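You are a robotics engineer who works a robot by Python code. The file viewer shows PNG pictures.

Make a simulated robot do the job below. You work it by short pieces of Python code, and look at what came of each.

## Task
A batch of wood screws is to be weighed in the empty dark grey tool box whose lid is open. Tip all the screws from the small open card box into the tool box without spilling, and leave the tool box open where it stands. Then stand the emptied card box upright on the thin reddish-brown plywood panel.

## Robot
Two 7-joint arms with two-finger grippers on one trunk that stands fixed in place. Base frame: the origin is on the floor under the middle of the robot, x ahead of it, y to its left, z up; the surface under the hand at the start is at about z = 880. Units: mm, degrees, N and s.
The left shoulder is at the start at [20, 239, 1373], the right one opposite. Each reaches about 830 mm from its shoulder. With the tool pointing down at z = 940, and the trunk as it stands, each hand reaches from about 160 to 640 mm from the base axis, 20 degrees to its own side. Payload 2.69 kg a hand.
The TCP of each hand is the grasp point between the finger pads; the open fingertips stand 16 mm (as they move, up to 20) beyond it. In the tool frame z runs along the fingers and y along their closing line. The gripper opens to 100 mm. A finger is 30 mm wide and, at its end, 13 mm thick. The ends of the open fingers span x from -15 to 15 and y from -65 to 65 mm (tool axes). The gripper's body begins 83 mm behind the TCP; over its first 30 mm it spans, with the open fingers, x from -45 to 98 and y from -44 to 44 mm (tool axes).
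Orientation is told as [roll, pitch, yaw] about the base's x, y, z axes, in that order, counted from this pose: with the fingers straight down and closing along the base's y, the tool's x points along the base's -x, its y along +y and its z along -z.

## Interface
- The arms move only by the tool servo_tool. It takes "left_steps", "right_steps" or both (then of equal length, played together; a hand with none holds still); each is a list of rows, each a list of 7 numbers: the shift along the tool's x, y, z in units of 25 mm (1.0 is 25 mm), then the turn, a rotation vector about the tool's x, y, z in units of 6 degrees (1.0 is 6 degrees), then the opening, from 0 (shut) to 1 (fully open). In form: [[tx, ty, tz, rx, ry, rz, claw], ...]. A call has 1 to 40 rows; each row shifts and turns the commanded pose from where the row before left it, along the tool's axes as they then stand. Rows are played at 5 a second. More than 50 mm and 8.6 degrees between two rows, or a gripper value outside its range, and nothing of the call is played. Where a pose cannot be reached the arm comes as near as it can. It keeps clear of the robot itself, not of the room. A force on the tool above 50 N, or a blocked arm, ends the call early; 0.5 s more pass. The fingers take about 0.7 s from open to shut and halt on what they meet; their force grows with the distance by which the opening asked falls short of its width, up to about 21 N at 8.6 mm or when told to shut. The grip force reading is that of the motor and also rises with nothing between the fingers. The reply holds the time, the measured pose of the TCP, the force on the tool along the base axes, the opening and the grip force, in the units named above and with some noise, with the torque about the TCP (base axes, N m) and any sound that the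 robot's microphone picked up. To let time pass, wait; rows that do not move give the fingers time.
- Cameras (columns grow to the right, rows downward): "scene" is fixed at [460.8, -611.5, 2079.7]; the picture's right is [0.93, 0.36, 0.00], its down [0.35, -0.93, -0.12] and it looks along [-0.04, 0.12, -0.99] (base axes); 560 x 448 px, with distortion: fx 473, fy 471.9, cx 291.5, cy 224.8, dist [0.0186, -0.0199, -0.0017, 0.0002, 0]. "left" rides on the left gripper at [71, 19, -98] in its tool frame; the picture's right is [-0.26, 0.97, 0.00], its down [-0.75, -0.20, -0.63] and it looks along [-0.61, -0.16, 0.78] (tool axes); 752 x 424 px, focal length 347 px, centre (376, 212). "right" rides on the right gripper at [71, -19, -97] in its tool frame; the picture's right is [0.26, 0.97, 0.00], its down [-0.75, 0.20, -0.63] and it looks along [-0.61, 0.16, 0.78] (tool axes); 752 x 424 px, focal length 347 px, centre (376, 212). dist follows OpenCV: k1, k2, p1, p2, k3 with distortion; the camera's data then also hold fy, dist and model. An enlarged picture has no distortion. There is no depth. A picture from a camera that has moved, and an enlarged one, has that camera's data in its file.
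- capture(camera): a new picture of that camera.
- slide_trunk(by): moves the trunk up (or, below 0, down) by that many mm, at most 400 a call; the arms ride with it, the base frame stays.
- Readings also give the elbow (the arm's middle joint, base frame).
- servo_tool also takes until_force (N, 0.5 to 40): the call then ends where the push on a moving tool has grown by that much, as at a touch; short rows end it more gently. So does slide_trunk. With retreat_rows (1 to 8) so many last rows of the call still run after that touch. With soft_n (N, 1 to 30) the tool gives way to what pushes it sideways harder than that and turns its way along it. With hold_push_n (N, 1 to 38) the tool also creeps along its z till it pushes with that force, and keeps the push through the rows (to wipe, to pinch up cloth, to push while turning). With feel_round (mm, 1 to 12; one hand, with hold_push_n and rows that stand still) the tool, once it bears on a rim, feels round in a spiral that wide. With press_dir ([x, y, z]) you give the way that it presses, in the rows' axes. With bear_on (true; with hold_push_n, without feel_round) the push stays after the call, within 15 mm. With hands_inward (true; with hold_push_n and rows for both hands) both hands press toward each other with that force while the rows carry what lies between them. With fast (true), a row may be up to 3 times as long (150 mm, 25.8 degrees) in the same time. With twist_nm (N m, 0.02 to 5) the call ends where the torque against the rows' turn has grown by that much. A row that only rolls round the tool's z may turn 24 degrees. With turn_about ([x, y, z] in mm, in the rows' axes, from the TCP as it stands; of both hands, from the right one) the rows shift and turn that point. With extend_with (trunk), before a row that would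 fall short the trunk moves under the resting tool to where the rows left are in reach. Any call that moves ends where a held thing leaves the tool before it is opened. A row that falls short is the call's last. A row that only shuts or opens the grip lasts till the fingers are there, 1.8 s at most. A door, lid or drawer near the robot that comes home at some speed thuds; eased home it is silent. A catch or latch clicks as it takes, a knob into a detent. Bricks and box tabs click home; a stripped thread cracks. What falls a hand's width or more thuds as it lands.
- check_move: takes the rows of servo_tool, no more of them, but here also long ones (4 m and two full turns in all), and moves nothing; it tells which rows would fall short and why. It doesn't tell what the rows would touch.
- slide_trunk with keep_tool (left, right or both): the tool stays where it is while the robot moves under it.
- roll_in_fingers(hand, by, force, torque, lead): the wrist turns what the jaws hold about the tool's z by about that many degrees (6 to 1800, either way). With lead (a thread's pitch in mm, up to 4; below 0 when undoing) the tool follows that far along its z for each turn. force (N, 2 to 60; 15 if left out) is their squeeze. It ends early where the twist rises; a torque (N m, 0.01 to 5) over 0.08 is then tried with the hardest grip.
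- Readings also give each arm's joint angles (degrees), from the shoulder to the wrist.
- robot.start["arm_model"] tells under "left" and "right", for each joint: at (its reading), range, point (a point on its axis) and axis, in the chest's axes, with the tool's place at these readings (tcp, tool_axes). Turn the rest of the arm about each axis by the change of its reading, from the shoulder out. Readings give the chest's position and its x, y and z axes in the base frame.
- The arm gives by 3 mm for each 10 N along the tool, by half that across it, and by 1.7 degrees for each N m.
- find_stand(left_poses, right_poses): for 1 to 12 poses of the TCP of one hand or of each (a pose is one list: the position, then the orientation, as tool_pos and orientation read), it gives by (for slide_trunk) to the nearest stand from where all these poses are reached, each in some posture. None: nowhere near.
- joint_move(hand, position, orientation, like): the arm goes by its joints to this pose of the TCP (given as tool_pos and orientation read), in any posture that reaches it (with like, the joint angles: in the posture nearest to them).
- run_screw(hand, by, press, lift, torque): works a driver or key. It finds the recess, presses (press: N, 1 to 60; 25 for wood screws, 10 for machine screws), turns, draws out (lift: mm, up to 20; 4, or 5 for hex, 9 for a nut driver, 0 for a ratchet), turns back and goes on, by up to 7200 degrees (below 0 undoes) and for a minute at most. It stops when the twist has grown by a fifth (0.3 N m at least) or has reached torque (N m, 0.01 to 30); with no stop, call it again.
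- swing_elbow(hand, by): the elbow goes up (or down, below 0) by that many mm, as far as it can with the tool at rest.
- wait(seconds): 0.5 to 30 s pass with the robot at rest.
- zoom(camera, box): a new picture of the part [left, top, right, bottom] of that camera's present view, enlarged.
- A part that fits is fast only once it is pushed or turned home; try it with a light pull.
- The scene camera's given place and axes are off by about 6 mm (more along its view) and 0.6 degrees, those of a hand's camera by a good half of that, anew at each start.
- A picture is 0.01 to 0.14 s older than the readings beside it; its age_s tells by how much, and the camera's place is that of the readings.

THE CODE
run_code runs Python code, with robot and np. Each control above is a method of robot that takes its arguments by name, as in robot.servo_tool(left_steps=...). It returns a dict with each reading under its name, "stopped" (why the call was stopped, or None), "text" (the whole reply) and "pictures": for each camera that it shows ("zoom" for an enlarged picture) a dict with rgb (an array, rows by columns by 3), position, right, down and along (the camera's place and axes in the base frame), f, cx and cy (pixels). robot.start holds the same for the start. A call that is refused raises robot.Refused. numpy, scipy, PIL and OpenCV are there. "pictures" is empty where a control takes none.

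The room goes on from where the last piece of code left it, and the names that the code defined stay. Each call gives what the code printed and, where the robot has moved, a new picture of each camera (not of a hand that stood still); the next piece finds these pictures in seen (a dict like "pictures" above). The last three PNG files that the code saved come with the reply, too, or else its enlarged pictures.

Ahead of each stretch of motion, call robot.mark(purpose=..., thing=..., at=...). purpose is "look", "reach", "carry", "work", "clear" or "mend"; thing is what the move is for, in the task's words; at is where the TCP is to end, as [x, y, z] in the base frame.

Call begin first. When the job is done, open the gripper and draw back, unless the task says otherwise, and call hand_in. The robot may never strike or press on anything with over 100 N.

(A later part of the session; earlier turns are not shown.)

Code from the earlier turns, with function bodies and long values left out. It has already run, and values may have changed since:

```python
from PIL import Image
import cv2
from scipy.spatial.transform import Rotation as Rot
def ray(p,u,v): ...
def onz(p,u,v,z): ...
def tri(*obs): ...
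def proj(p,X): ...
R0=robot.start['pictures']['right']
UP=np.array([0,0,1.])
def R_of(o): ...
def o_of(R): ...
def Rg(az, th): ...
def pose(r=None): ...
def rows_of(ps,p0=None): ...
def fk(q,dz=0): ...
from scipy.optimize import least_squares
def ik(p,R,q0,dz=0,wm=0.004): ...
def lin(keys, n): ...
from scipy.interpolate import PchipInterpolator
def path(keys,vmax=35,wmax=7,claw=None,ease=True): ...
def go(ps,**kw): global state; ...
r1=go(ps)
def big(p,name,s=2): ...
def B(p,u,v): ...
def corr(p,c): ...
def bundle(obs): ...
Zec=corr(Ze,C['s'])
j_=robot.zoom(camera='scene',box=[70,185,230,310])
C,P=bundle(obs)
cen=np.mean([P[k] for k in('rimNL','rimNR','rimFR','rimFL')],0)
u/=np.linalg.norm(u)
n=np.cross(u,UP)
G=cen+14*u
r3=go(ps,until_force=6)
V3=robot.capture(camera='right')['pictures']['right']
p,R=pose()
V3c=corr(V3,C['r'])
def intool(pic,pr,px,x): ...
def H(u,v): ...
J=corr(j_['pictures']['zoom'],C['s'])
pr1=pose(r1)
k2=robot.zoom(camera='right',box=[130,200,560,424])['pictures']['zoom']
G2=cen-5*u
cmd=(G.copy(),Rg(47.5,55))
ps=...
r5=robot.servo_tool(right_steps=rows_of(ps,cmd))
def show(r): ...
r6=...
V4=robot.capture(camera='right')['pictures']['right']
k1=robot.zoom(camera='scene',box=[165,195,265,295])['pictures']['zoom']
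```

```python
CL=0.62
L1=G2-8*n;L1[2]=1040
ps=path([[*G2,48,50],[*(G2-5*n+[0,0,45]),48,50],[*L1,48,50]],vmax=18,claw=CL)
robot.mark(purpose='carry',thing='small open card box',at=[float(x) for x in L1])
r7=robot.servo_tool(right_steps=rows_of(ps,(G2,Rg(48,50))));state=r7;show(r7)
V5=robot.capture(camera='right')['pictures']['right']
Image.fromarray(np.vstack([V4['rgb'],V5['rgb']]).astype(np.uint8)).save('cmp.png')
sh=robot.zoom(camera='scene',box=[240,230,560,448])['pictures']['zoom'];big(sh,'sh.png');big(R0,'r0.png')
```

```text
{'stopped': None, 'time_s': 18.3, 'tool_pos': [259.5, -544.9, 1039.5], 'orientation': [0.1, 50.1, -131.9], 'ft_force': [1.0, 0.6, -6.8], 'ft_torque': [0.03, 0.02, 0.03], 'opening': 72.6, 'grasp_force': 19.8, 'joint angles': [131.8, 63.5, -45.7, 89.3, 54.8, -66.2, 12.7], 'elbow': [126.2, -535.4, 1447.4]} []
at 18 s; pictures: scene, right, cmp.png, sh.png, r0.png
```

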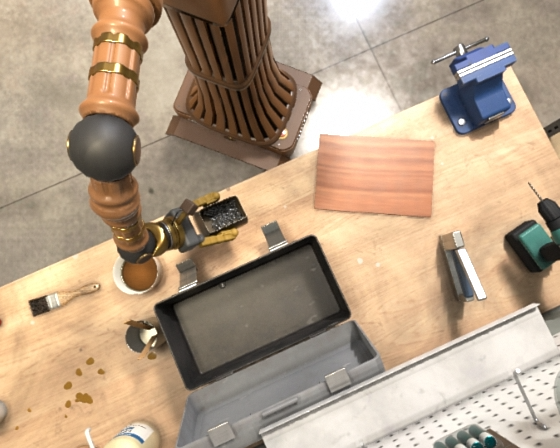

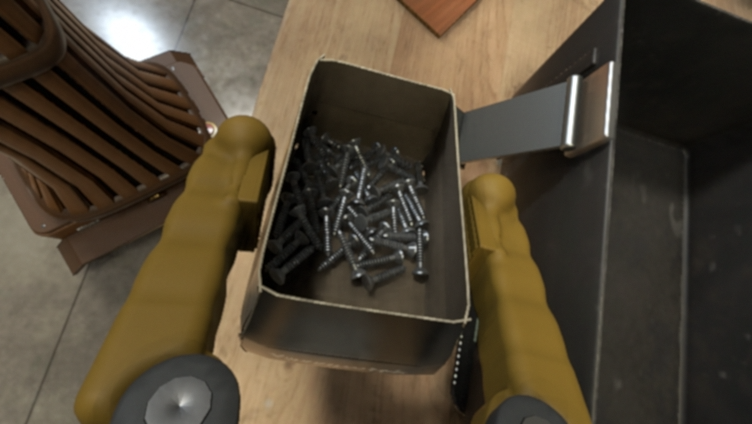

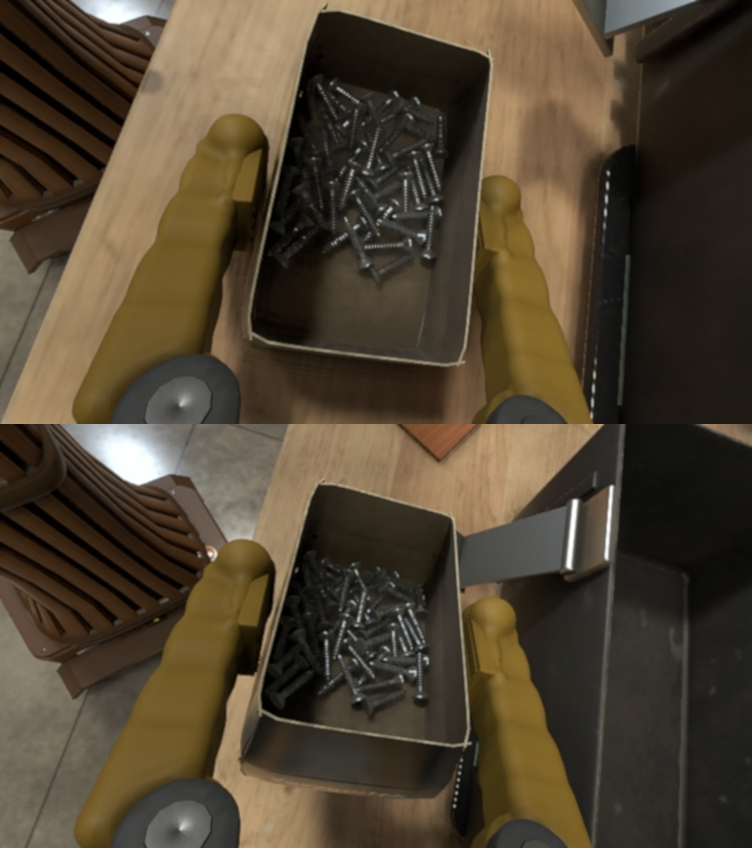

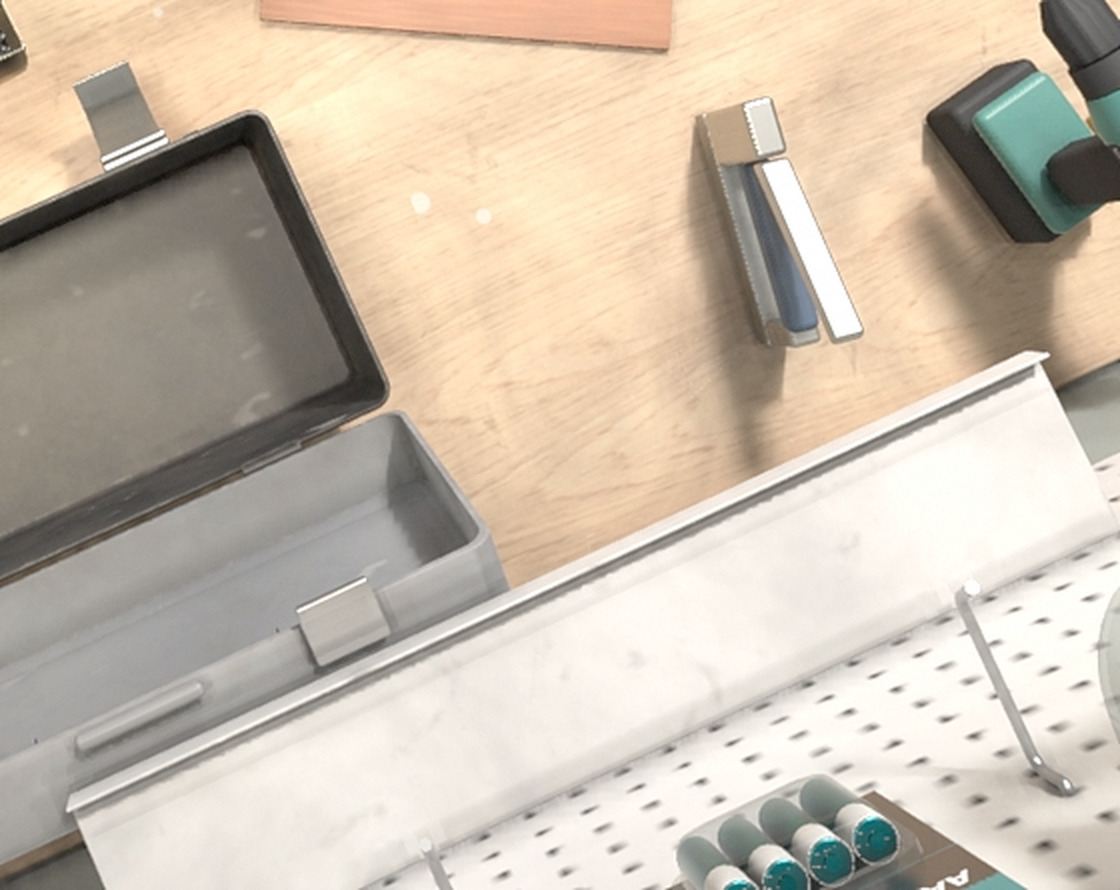

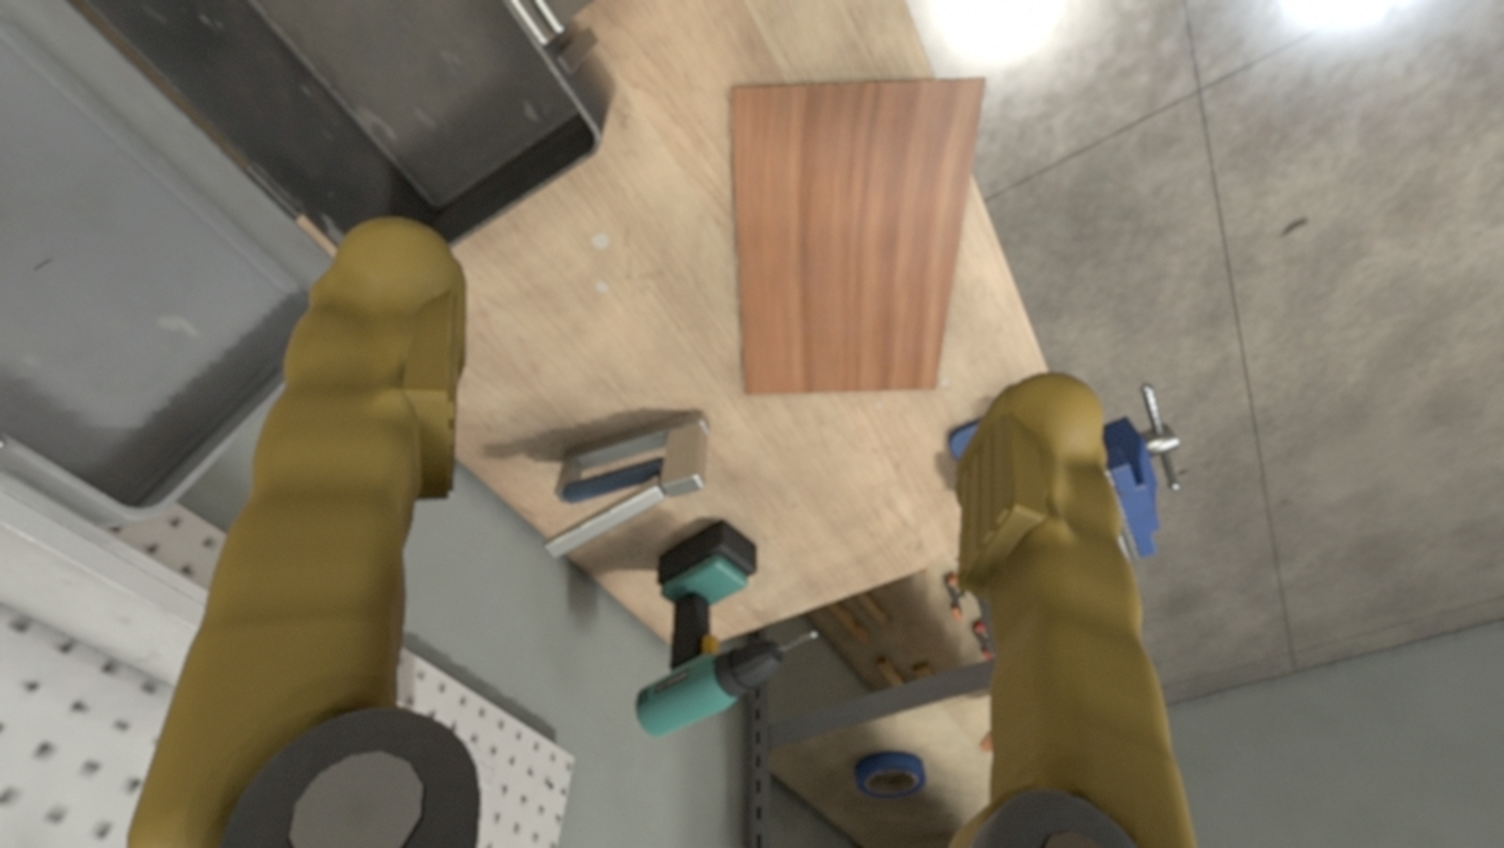

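```python
big(V5,'v5.png')
m1=robot.zoom(camera='scene',box=[175,175,265,255])['pictures']['zoom'];big(m1,'m1.png')
BX={'rimNL':(-46.2,-26.7,53.3),'rimNR':(-47.2,26.7,52.7),'rimFR':(45.2,26.5,53.8),'rimFL':(48.2,-26.5,47.4),'shNL':(-52.5,-32.6,21.6),'shNR':(-53.3,32.7,22.6)}
def boxfit(pic,pr,pts,x0=None):
    # box frame: e (to far end), n (right), w (up); returns the box's pose in the tool frame
    pc_=corr(pic,C['r']);p,R=pr
    def res(v):
        Q=Rot.from_rotvec(v[3:]).as_matrix();out=[]
        for k,px in pts.items():
            b=np.array(BX[k])*[1,-1,1];out+=list(proj(pc_,p+R@(Q@b+v[:3]))-px)
        return out
    Q0=Rg(0,60).T;s=least_squares(res,np.r_[-Q0@[-5,0,26],Rot.from_matrix(Q0).as_rotvec()])
    Q=Rot.from_rotvec(s.x[3:]).as_matrix();t=s.x[:3]
    print('rms',np.sqrt(np.mean(s.fun**2)).round(2),'TCP in box (e,left,up)',-Q.T@t,'pad back',Q.T@(np.array([0,0,-20])-t),'theta_eff',np.degrees(np.arccos(-Q[2,2])).round(1),'y axis',(Q[1]*100).round(1))
    return Q,t
Q4,t4=boxfit(V4,pose(r6),{'rimNL':H(503,668),'rimNR':H(920,725),'rimFR':H(980,112),'rimFL':H(645,20)})
Q5,t5=boxfit(V5,pose(r7),{'rimNL':(262,287),'rimNR':(466,321),'rimFR':(453,94),'rimFL':(321,59),'shNL':(242,338)})
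```

```text
rms 0.56 TCP in box (e,left,up) [-3.2 -1.2 24.2] pad back [-18.6  -0.5  36.9] theta_eff 50.5 y axis [ -1.2 -99.9   3.9]
rms 2.05 TCP in box (e,left,up) [-6.9  0.9 35.8] pad back [-25.7   1.4  42.7] theta_eff 69.9 y axis [  -1.5 -100.     2.5]
at 18 s; pictures: v5.png, m1.png
```

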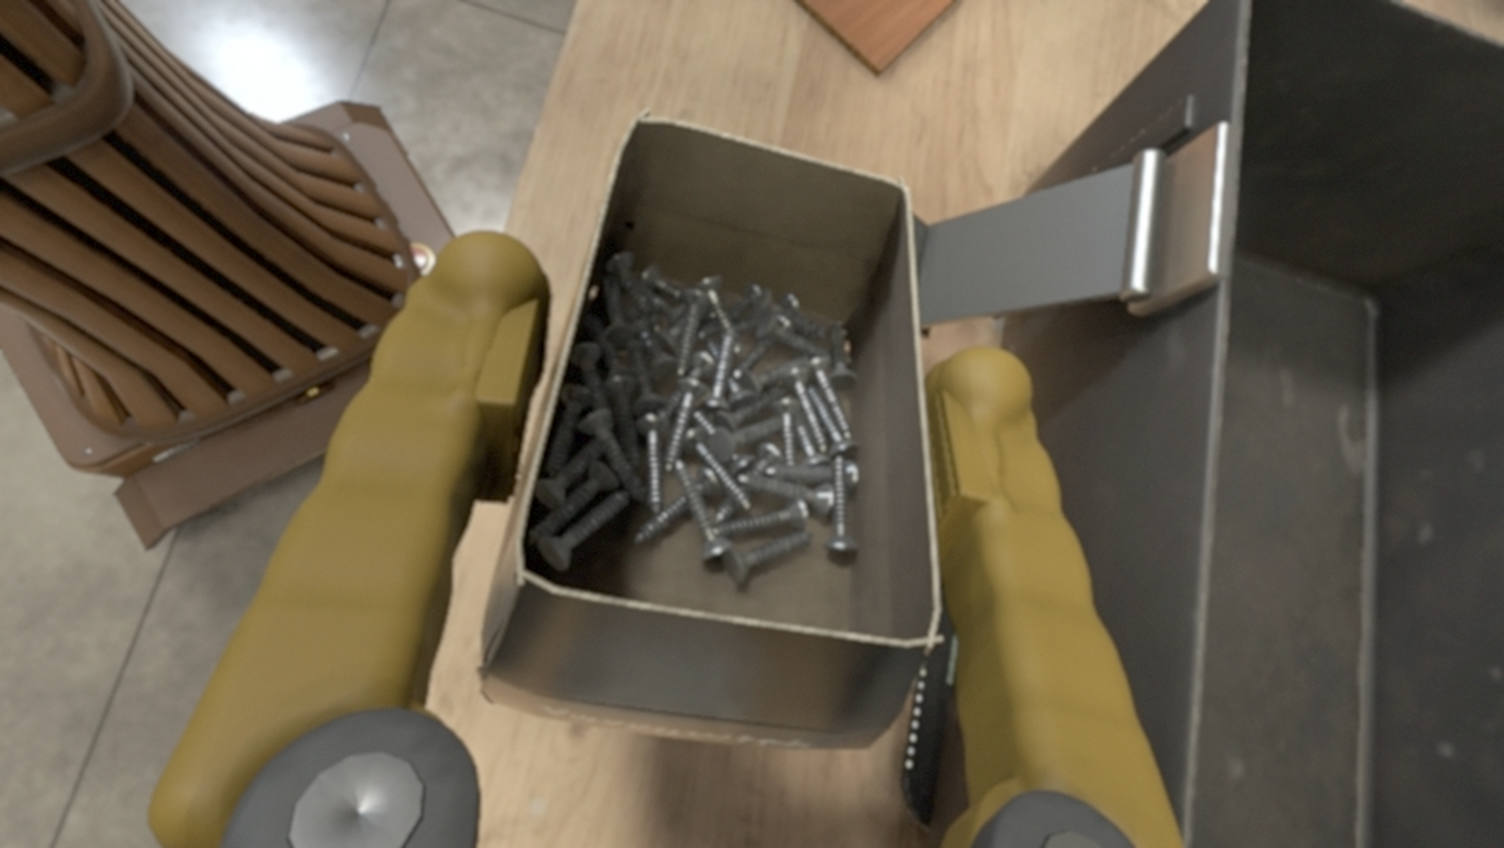

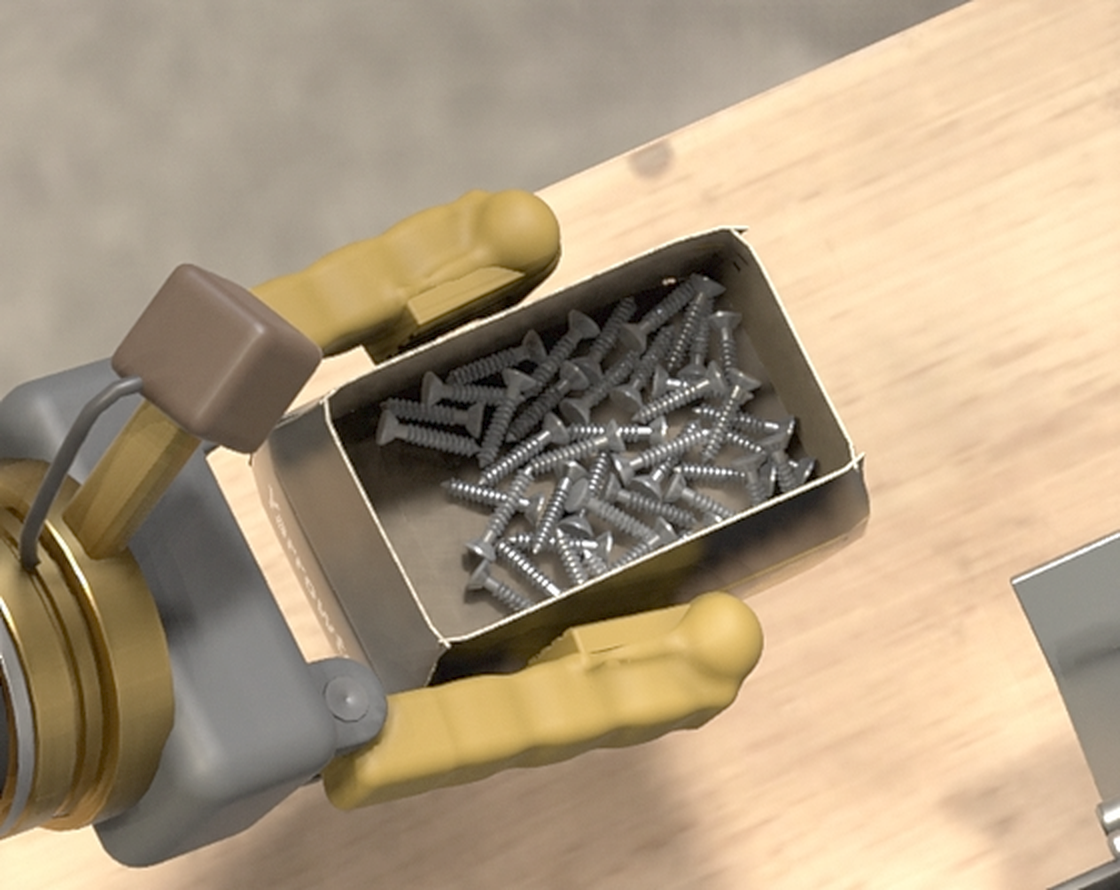

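```python
CL=0.5
r8=robot.servo_tool(right_steps=[[0,0,0,0,0,0,CL]]*5);state=r8;show(r8)
V6=robot.capture(camera='right')['pictures']['right']
def track(Va,Vb,pts):
    ga=cv2.cvtColor(np.asarray(Va['rgb']).astype(np.uint8),cv2.COLOR_RGB2GRAY);gb=cv2.cvtColor(np.asarray(Vb['rgb']).astype(np.uint8),cv2.COLOR_RGB2GRAY)
    q,st,_=cv2.calcOpticalFlowPyrLK(ga,gb,np.float32(pts).reshape(-1,1,2),None,winSize=(15,15),maxLevel=2)
    return q.reshape(-1,2)-np.float32(pts)
print(track(V5,V6,[(262,287),(466,321),(453,94),(321,59),(242,338),(358,275),(421,272)]).round(2))
n1=robot.zoom(camera='right',box=[170,130,370,360])['pictures']['zoom'];big(n1,'n1.png')
n2=robot.zoom(camera='right',box=[390,160,590,390])['pictures']['zoom'];big(n2,'n2.png')
```

```text
{'stopped': None, 'time_s': 19.6, 'tool_pos': [259.5, -544.9, 1039.5], 'orientation': [0.1, 50.1, -131.9], 'ft_force': [0.9, 0.5, -6.0], 'mean force': [-0.2, 0.08, -5.86], 'ft_torque': [-0.01, -0.02, 0.01], 'opening': 72.6, 'grasp_force': 20.1, 'joint angles': [131.7, 63.5, -45.7, 89.3, 54.8, -66.2, 12.7], 'elbow': [126.2, -535.4, 1447.4]} []
[[-0.1 -0. ]
 [-0.  -0. ]
 [ 0.  -0. ]
 [-0.  -0.1]
 [-0.2  0.1]
 [ 0.1 -0.2]
 [ 0.  -0.1]]
at 20 s; pictures: scene, n1.png, n2.png
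```

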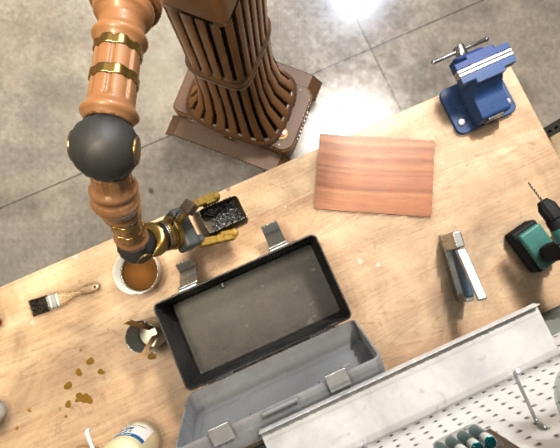

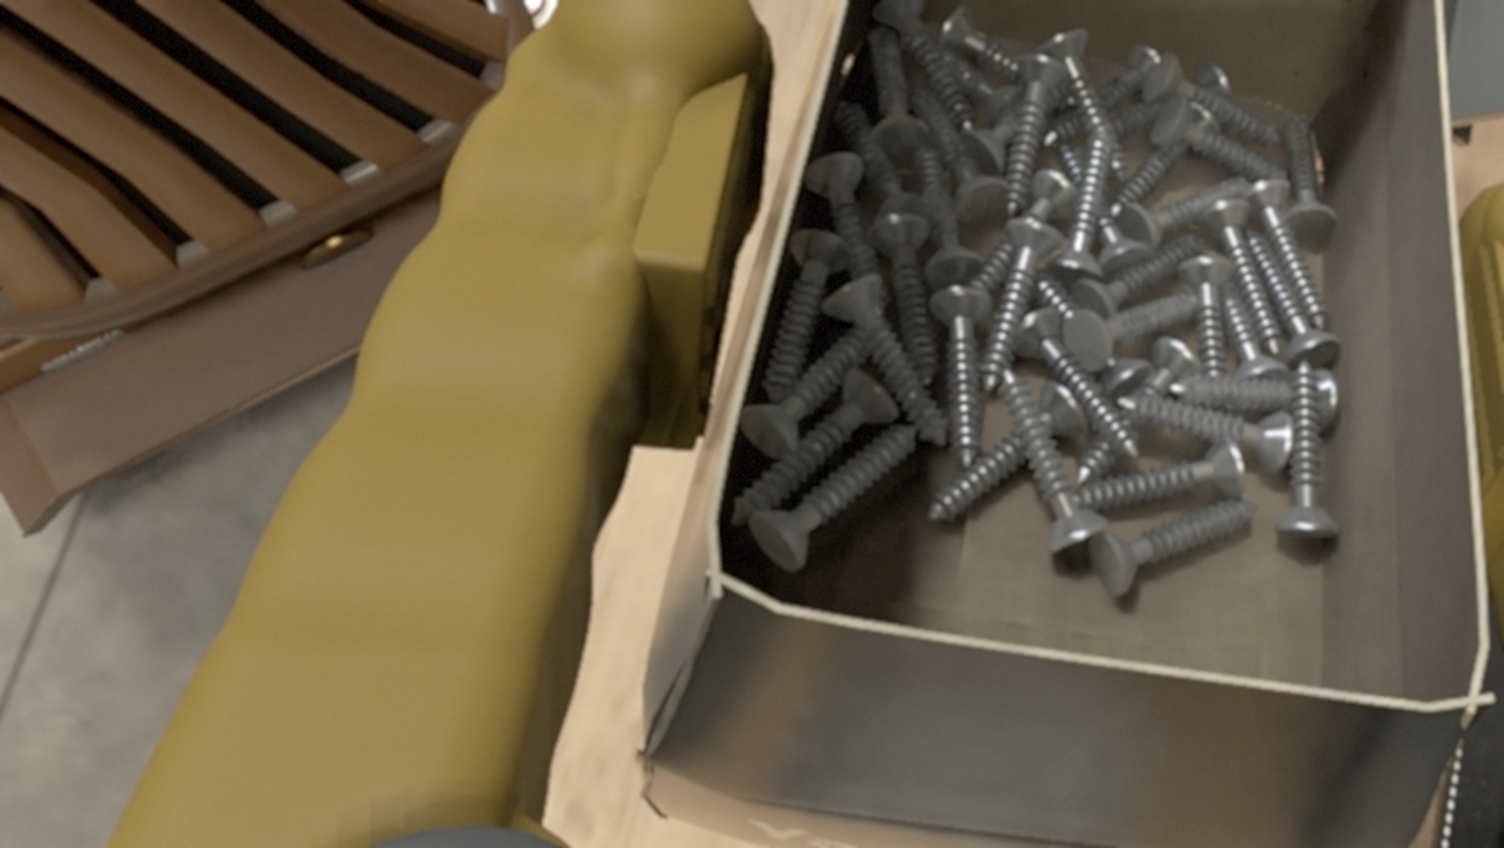

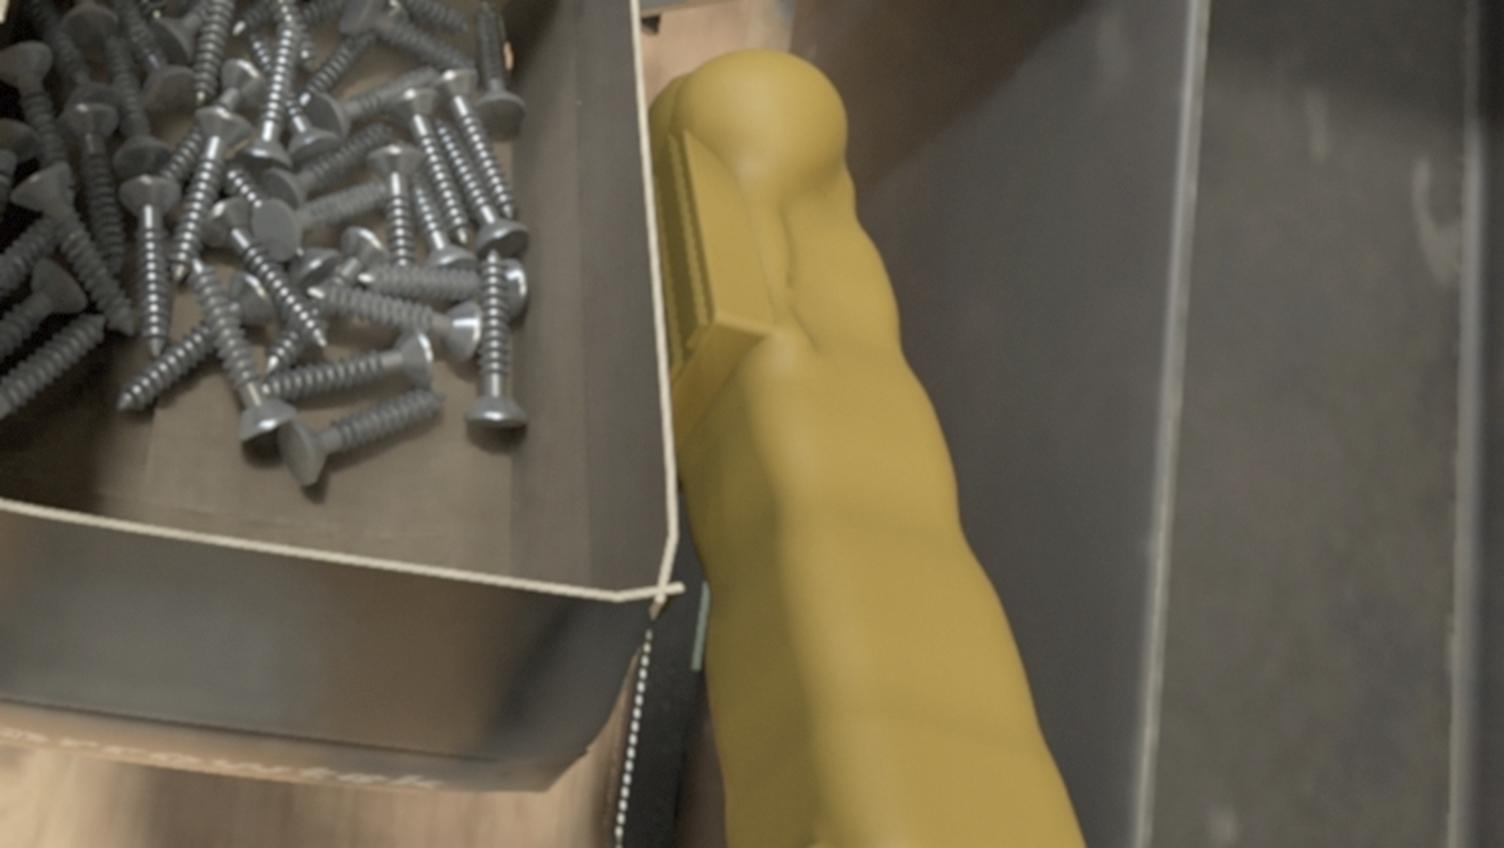

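```python
def Rp(k): return Rg(k[3],k[4])@Rot.from_euler('z',-k[5],degrees=True).as_matrix()
def path2(keys,vmax=30,wmax=6,claw=0.5,ease=True):
    K=np.array(keys,float)
    def dist(a,b): return max(np.linalg.norm(b[:3]-a[:3])/vmax,np.degrees(Rot.from_matrix(Rp(a).T@Rp(b)).magnitude())/wmax,1e-6)
    T=np.r_[0,np.cumsum([dist(a,b) for a,b in zip(K[:-1],K[1:])])]
    F=PchipInterpolator(T,K) if len(K)>2 else (lambda t:K[0]+(K[1]-K[0])*np.asarray(t)[:,None]/T[-1])
    tt=np.linspace(0,T[-1],300);D=F(tt);S=np.r_[0,np.cumsum([dist(a,b) for a,b in zip(D[:-1],D[1:])])]
    m=int(np.ceil(S[-1]))+(3 if ease else 0);w=np.ones(m)
    if ease and m>=6: w[[0,-1]]=.25;w[[1,-2]]=.5;w[[2,-3]]=.75
    return [(k[:3],Rp(k),claw) for k in F(np.interp(np.cumsum(w)/w.sum()*S[-1],S,tt))]
TC=np.array([404.7,-714.8,0]);ut=np.array([np.cos(np.radians(44.4)),np.sin(np.radians(44.4)),0]);nt=np.cross(ut,UP)
import itertools
def boxpts(a,b,c): return np.array(list(itertools.product(a,b,c)),float)
sph=np.array([v for v in itertools.product((-1,0,1),repeat=3) if any(v)],float);sph/=np.linalg.norm(sph,axis=1)[:,None]
HAND=np.vstack([boxpts((48,98),(-42,4),(-122,-75)),boxpts((-25,25),(-48,48),(-120,-78)),boxpts((-45,),(-20,20),(-116,-83)),boxpts((-15,15),(-54,54),(-40,20)),sph*38+[0,0,-140],sph*48+[0,0,-205]])
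def cardpts(Q,t): return (Q@np.vstack([boxpts((-54,54),(-34,34),(0,22)),boxpts((-48,48),(-28,28),(54,))]).T).T+t
CARD=cardpts(Q5,t5);LIP=Q5@np.array([46,27,52])+t5
def tbc(X): return np.array([(X-TC)@ut,(X-TC)@nt,X[...,2]]).T
def report(ps,step=3):
    for j,(p,R,_) in enumerate(ps):
        if j%step==0 or j==len(ps)-1:
            hp=p+HAND@R.T;cp=p+CARD@R.T
            print(j,p,'lip',tbc(p+R@LIP),'hand low',tbc(hp[hp[:,2].argmin()]),'card low',cp[:,2].min().round(),'g',(Q5.T@R.T@-UP*100).round())
def pk(az,beta,phi,z,du=-10,dn=0):
    k=[0,0,0,az,90-beta,phi];p=TC+du*ut+dn*nt-Rp(k)@LIP;return [p[0],p[1],z,az,90-beta,phi]
AZ=-22
K0=[*L1,48,50,0]
K1=pk(AZ,47,48,1100);K2=pk(AZ,34,104,1092);K3=pk(AZ,14,124,1095);K4=pk(AZ,1,145,1135);K5=pk(AZ,-7,155,1155)
carry=path2([K0,[272,-562,1088,40,50,0],[340,-655,1104,0,48,8],K1],vmax=22,wmax=5.5)
pour=path2([K1,K2,K3,K4,K5],vmax=15,wmax=4)
print(len(carry),len(pour));report(carry);report(pour)
back=path2([K5,pk(AZ,20,90,1125),[450,-520,1110,-10,60,15],[556,-295,960,0,60,0]],vmax=45,wmax=8)
allp=carry[1::3]+pour[1::3]+back[1::3]+[back[-1]]
print(len(allp),robot.check_move(right_steps=rows_of(allp,(L1,Rg(48,50))))['text'])
q=np.array(state['right_joint angles'])
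for j,(p,R,_) in enumerate(allp):
    q,e=ik(p,R,q)
    if j%2==0: print(j,q.round(),round(e,1),fk(q)[2][3].round())
for z in (1000,1080,1150): print('sticks',onz(Zec,92,318,z),onz(Zec,122,398,z))
```

```text
18 34
0 [ 261.6 -546.5 1045.3] lip [  69.2 -249.7 1043.3] hand low [  18.3 -274.6 1020.9] card low 990.0 g [ 34.  -3. -94.]
3 [ 272.2 -562.3 1088.1] lip [  69.1 -223.7 1086.2] hand low [  22.  -255.1 1063.8] card low 1033.0 g [ 34.  -3. -94.]
6 [ 304.5 -598.8 1099.4] lip [  70.4 -158.1 1096.2] hand low [  33.5 -200.9 1073.6] card low 1044.0 g [ 35.  -0. -94.]
9 [ 336.5 -644.4 1103.8] lip [  60.2  -86.2 1097.8] hand low [  35.2 -136.6 1074.8] card low 1046.0 g [ 37.   6. -93.]
12 [ 348.7 -702.9 1103.4] lip [  24.8  -30.  1087.7] hand low [  -0.9  -79.9 1064. ] card low 1038.0 g [ 43.  26. -86.]
15 [ 351.8 -740.3 1101. ] lip [  -2.3   -5.3 1074.2] hand low [ -38.   -50.2 1053.6] card low 1029.0 g [ 51.  44. -73.]
17 [ 351.9 -749.6 1100. ] lip [ -10.    -0.  1070.3] hand low [ -48.4  -43.2 1051.2] card low 1027.0 g [ 54.  48. -69.]
0 [ 352.6 -749.6 1099.7] lip [  -9.7   -0.  1069.5] hand low [ -48.9  -42.6 1050.6] card low 1026.0 g [ 54.  49. -68.]
3 [ 358.2 -749.3 1097.6] lip [  -7.5   -0.5 1062.9] hand low [ -52.9  -37.4 1046.1] card low 1023.0 g [ 56.  56. -61.]
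6 [ 364.2 -748.2 1095.2] lip [  -6.2   -1.2 1055.1] hand low [ -58.3  -29.5 1041.5] card low 1020.0 g [ 59.  64. -49.]
9 [ 368.5 -746.2 1093.4] lip [  -6.4   -1.4 1048.5] hand low [ -63.3  -20.9 1038.8] card low 1020.0 g [ 61.  71. -35.]
12 [ 370.9 -743.5 1092.4] lip [  -7.8   -1.1 1043.2] hand low [ -40.4  -24.9 1037.1] card low 1023.0 g [ 61.  77. -20.]
15 [ 371.7 -740.  1092. ] lip [ -10.     0.  1039.6] hand low [ -45.7  -19.2 1034.4] card low 1028.0 g [61. 80. -2.]
18 [ 368.6 -733.6 1092.6] lip [ -10.8    0.4 1039.7] hand low [ -48.3  -14.9 1033.9] card low 1034.0 g [55. 82. 16.]
21 [ 363.8 -725.2 1094.2] lip [ -10.2   -0.  1043.1] hand low [ -17.7 -135.1 1033.7] card low 1041.0 g [46. 82. 34.]
24 [ 361.2 -716.6 1102.2] lip [  -9.9    0.1 1053.3] hand low [ -24.7 -130.8 1021. ] card low 1051.0 g [39. 76. 52.]
27 [ 359.5 -707.6 1125.5] lip [ -10.    -0.  1079.7] hand low [ -32.7 -123.5 1028.3] card low 1077.0 g [34. 64. 69.]
30 [ 357.5 -698.9 1145.7] lip [ -10.     0.1 1105.6] hand low [ -58.2 -155.4 1033.3] card low 1103.0 g [26. 51. 82.]
33 [ 356.4 -694.8 1155. ] lip [ -10.     0.  1118.7] hand low [ -60.7 -148.5 1034.4] card low 1116.0 g [20. 44. 88.]
27 every row is in reach
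0 [133.  59. -50.  92.  59. -69.  12.] 0.0 [ 166. -528. 1454.]
2 [136.  50. -56.  97.  85. -66.  22.] 0.0 [ 188. -504. 1492.]
4 [128.  47. -52.  89. 106. -51.  16.] 0.0 [ 219. -489. 1480.]
6 [122.  46. -52.  82. 106. -48.   6.] 0.0 [ 230. -488. 1463.]
8 [119.  46. -50.  82. 112. -50. -20.] 0.0 [ 237. -486. 1454.]
10 [118.  47. -48.  84. 122. -55. -52.] 0.0 [ 236. -490. 1445.]
12 [117.  53. -42.  88. 132. -67. -87.] 0.0 [ 213. -509. 1431.]
14 [ 120.   62.  -35.   90.  133.  -80. -118.] 0.0 [ 176. -532. 1417.]
16 [ 125.   65.  -36.   94.  133.  -91. -143.] 0.0 [ 158. -539. 1420.]
18 [ 132.   64.  -43.   90.  129.  -77. -114.] 0.0 [ 152. -537. 1437.]
20 [136.  60. -48.  89. 123. -61. -63.] 0.0 [ 159. -529. 1460.]
22 [141.  52. -41. 107. 128. -53. -28.] 0.0 [ 181. -504. 1499.]
24 [115.  39.  -2. 114. 156. -59. -20.] 0.0 [ 285. -443. 1447.]
26 [ 89.  32.  24.  96. 164. -57. -29.] 0.0 [ 323. -400. 1337.]
sticks [ 145.5 -841.7 1000. ] [ 204.8 -903.7 1000. ]
sticks [ 168.6 -824.9 1080. ] [ 223.6 -882.3 1080. ]
sticks [ 188.9 -810.3 1150. ] [ 240.  -863.7 1150. ]
at 20 s; pictures: scene
```

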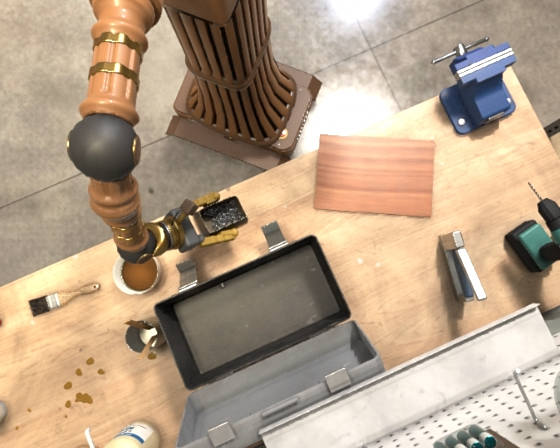

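```python
K3=pk(AZ,14,124,1104);K4=pk(AZ,1,145,1138)
carry=path2([K0,[272,-562,1090,40,50,0],[340,-655,1106,0,49,4],K1],vmax=18,wmax=4.5)
robot.mark(purpose='carry',thing='small open card box',at=[float(x) for x in K1[:3]])
r9=robot.servo_tool(right_steps=rows_of(carry,(L1,Rg(48,50))));state=r9;show(r9);print(K1,o_of(Rp(K1)))
V7=robot.capture(camera='right')['pictures']['right']
print(track(V6,V7,[(262,287),(466,321),(453,94),(321,59),(242,338)]).round(1))
s1=robot.zoom(camera='scene',box=[140,210,380,402])['pictures']['zoom'];big(s1,'s1.png')
```

```text
{'stopped': None, 'time_s': 25.4, 'tool_pos': [350.1, -748.2, 1100.7], 'orientation': [34.4, 27.4, -145.6], 'ft_force': [0.8, 0.4, -6.6], 'ft_torque': [0.08, 0.0, 0.01], 'opening': 72.6, 'grasp_force': 20.0, 'joint angles': [137.2, 54.2, -48.5, 82.4, 94.5, -35.2, 5.6], 'elbow': [149.3, -515.6, 1485.4]} []
[np.float64(351.8881248351834), np.float64(-749.6314417200624), 1100, -22, 43, 48] [  34.7   27.2 -145.4]
[[-29.  -54.2]
 [  7.   -1.1]
 [  0.2   0.4]
 [-88.3 -73.1]
 [ 11.2 118.4]]
at 25 s; pictures: scene, right, s1.png
```

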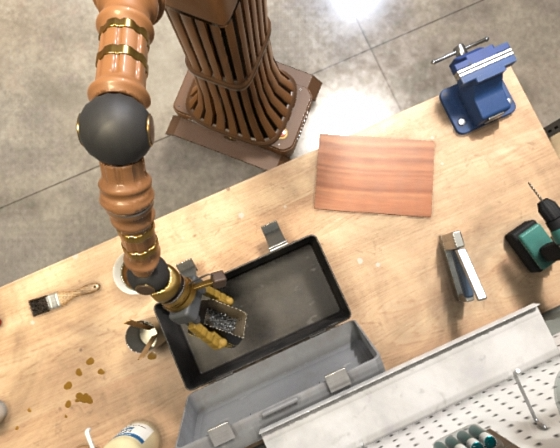

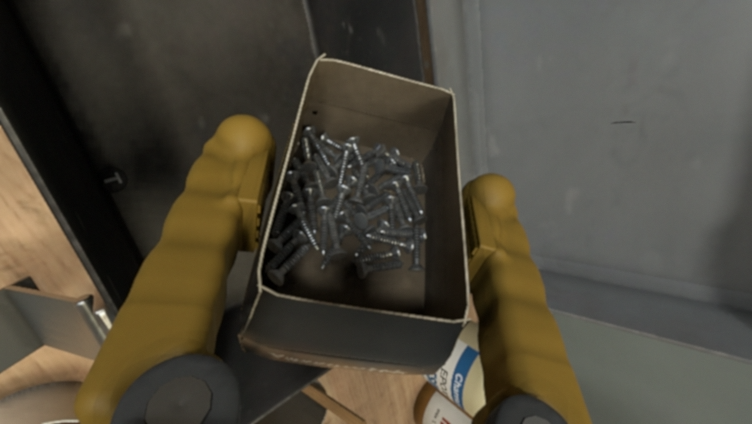

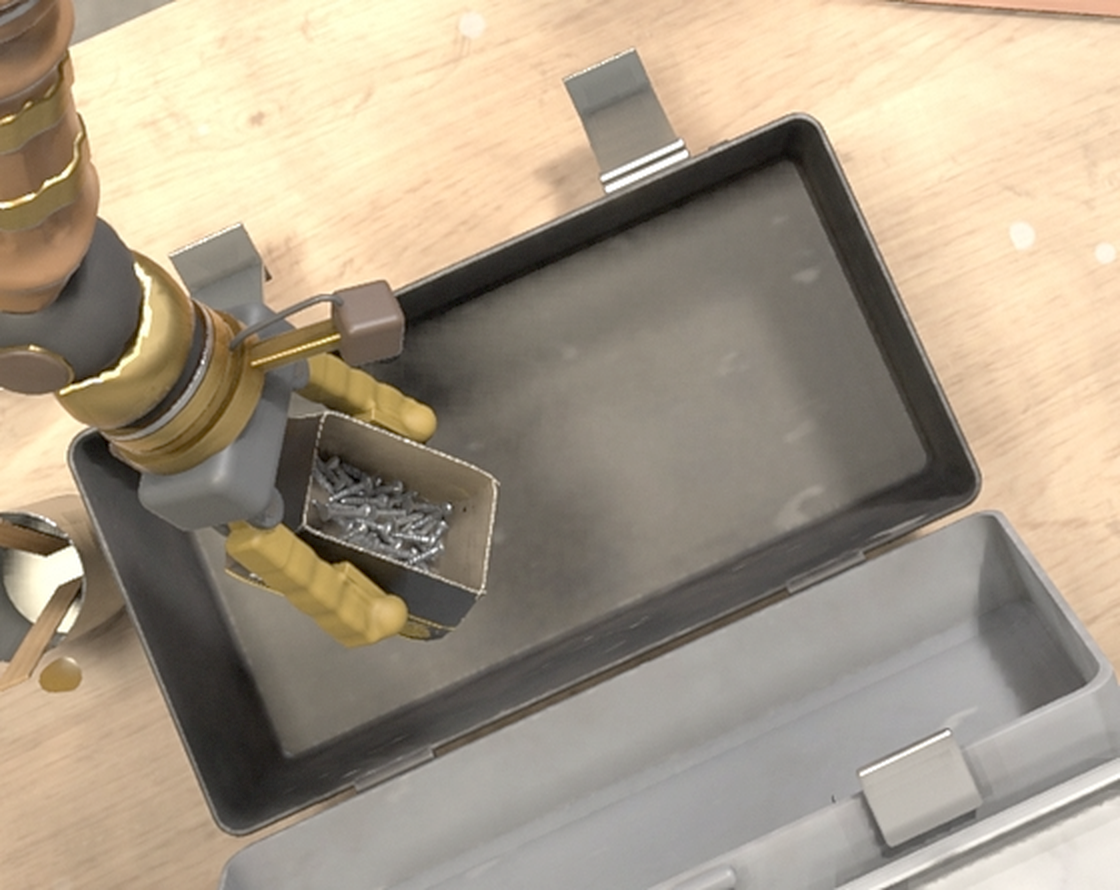

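```python
K1b=pk(AZ,56,92,1098);K2=pk(AZ,49,114,1092);K3=pk(AZ,20,125,1100)
pour1=path2([K1,K1b,K2,K3],vmax=12,wmax=3.6);print(len(pour1));report(pour1)
chk=robot.check_move(right_steps=rows_of(pour1,(np.array(K1[:3]),Rp(K1))))['text'];print(chk)
if chk.startswith('every'):
    robot.mark(purpose='work',thing='screws',at=[float(x) for x in K3[:3]])
    r10=robot.servo_tool(right_steps=rows_of(pour1,(np.array(K1[:3]),Rp(K1))));state=r10;show(r10);print(K3,o_of(Rp(K3)))
    V8=robot.capture(camera='right')['pictures']['right'];big(V8,'v8.png')
    s1=robot.zoom(camera='scene',box=[140,210,380,402])['pictures']['zoom'];big(s1,'s1.png')
```

```text
31
0 [ 352.7 -749.7 1100. ] lip [  -9.7    0.  1069.6] hand low [ -48.8  -42.8 1051.1] card low 1026.0 g [ 54.  48. -68.]
3 [ 359.8 -750.6 1099.9] lip [  -7.8    0.1 1064.3] hand low [ -52.5  -39.  1050.8] card low 1024.0 g [ 61.  50. -61.]
6 [ 368.6 -751.4 1099.6] lip [  -6.4   -0.1 1058.2] hand low [ -57.5  -32.4 1050.7] card low 1022.0 g [ 68.  52. -51.]
9 [ 376.2 -751.8 1099.1] lip [  -6.6   -0.2 1052.9] hand low [ -62.5  -24.3 1050.8] card low 1022.0 g [ 74.  53. -42.]
12 [ 382.1 -751.8 1098.3] lip [  -8.7   -0.1 1048.2] hand low [ -67.6  -15.2 1051.3] card low 1022.0 g [ 78.  54. -32.]
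15 [ 386.3 -750.4 1096.6] lip [ -11.3   -0.1 1043. ] hand low [ -45.7  -21.6 1048.5] card low 1021.0 g [ 81.  55. -22.]
18 [ 389.3 -744.7 1093.2] lip [ -11.    -0.3 1036.7] hand low [ -47.7  -17.2 1042.9] card low 1021.0 g [ 82.  57. -10.]
21 [ 389.  -737.3 1092.3] lip [  -9.3    0.4 1033.9] hand low [ -47.5  -13.3 1039.5] card low 1025.0 g [79. 61.  4.]
24 [ 382.4 -731.2 1094.4] lip [  -9.4    0.9 1036.1] hand low [ -48.3  -11.4 1039.2] card low 1031.0 g [71. 68. 19.]
27 [ 373.1 -726.  1097.8] lip [  -9.9    0.6 1042.1] hand low [ -49.   -11.  1041.4] card low 1040.0 g [59. 74. 32.]
30 [ 367.9 -723.5 1100. ] lip [ -10.     0.  1046.5] hand low [ -21.4 -135.  1040.5] card low 1044.0 g [52. 77. 37.]
every row is in reach
{'stopped': None, 'time_s': 32.0, 'tool_pos': [367.3, -722.1, 1100.2], 'orientation': [66.2, -32.6, -98.7], 'ft_force': [0.0, 0.4, -5.9], 'ft_torque': [0.13, 0.04, 0.02], 'opening': 72.6, 'grasp_force': 19.6, 'joint angles': [144.4, 68.0, -43.5, 90.3, 121.7, -54.0, -113.7], 'elbow': [98.6, -544.1, 1444.8]} []
[np.float64(367.9477792840541), np.float64(-723.4549092777079), 1100, -22, 70, 125] [ 66.  -32.6 -98.5]
at 33 s; pictures: scene, right, v8.png, s1.png
```

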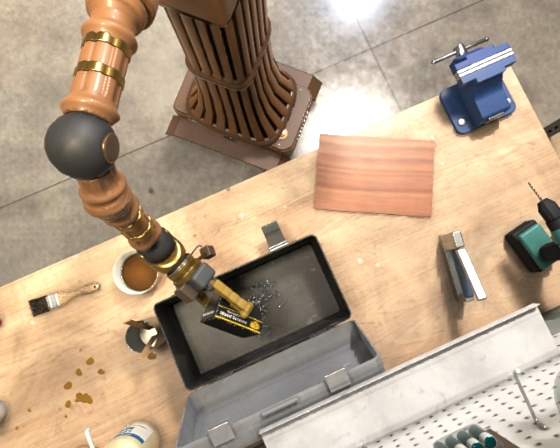

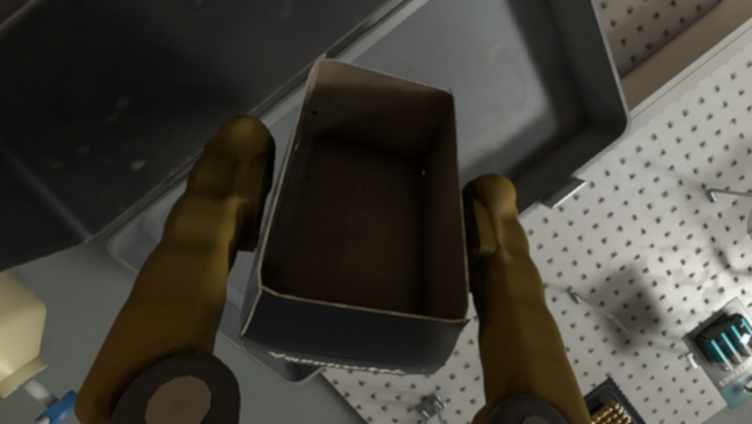

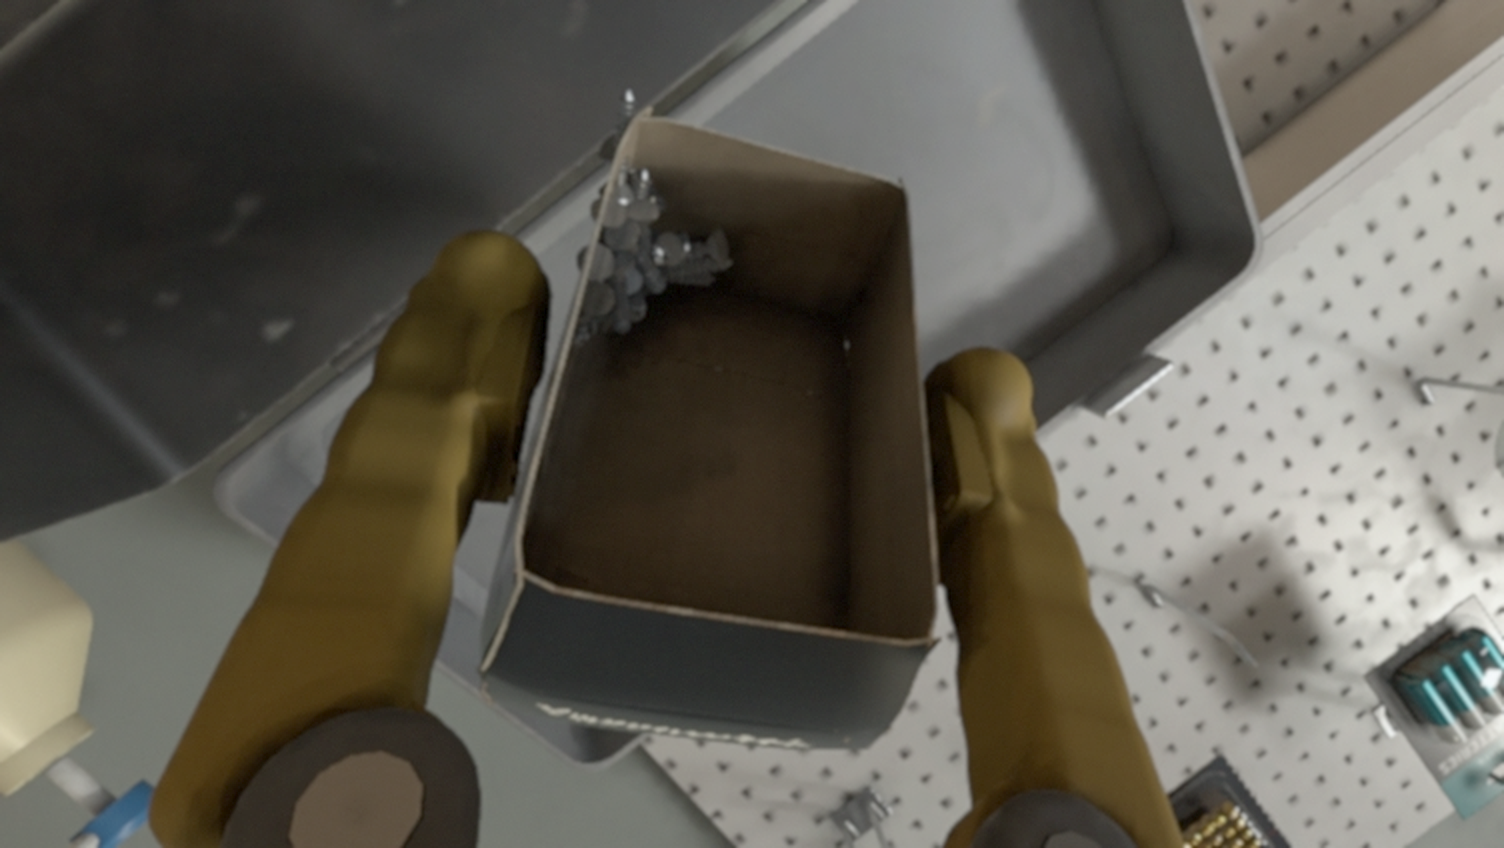

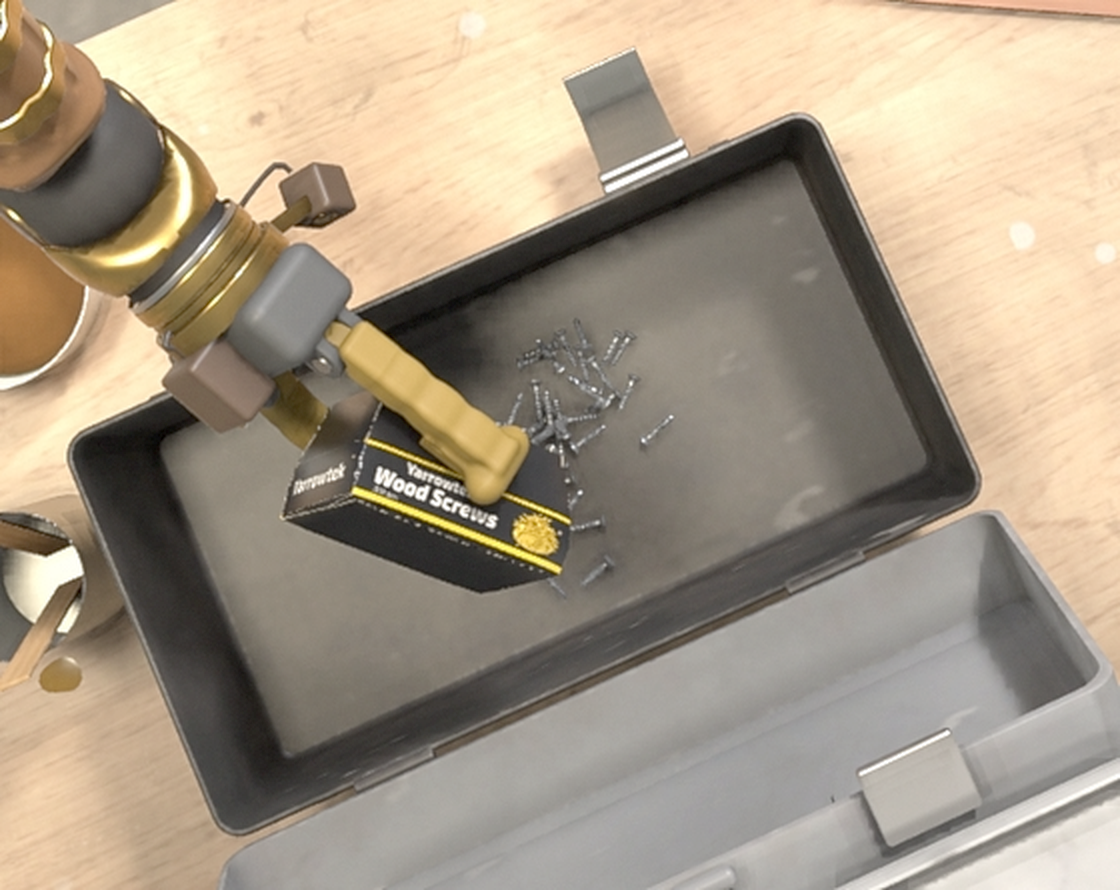

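```python
def big2(p,name,s=2,gam=0.5):
    im=Image.fromarray(np.asarray(p['rgb']).astype(np.uint8));im=im.resize((im.width*s,im.height*s),Image.LANCZOS)
    Image.fromarray((255*(np.asarray(im)/255.)**gam).astype(np.uint8)).save(name)
e1=robot.zoom(camera='right',box=[190,45,500,215])['pictures']['zoom'];big2(e1,'e1.png')
e2=robot.zoom(camera='right',box=[170,180,500,380])['pictures']['zoom'];big2(e2,'e2.png')
e3=robot.zoom(camera='scene',box=[180,260,300,356])['pictures']['zoom'];big2(e3,'e3.png',gam=.8)
```

```text
at 34 s; pictures: e1.png, e2.png, e3.png
```

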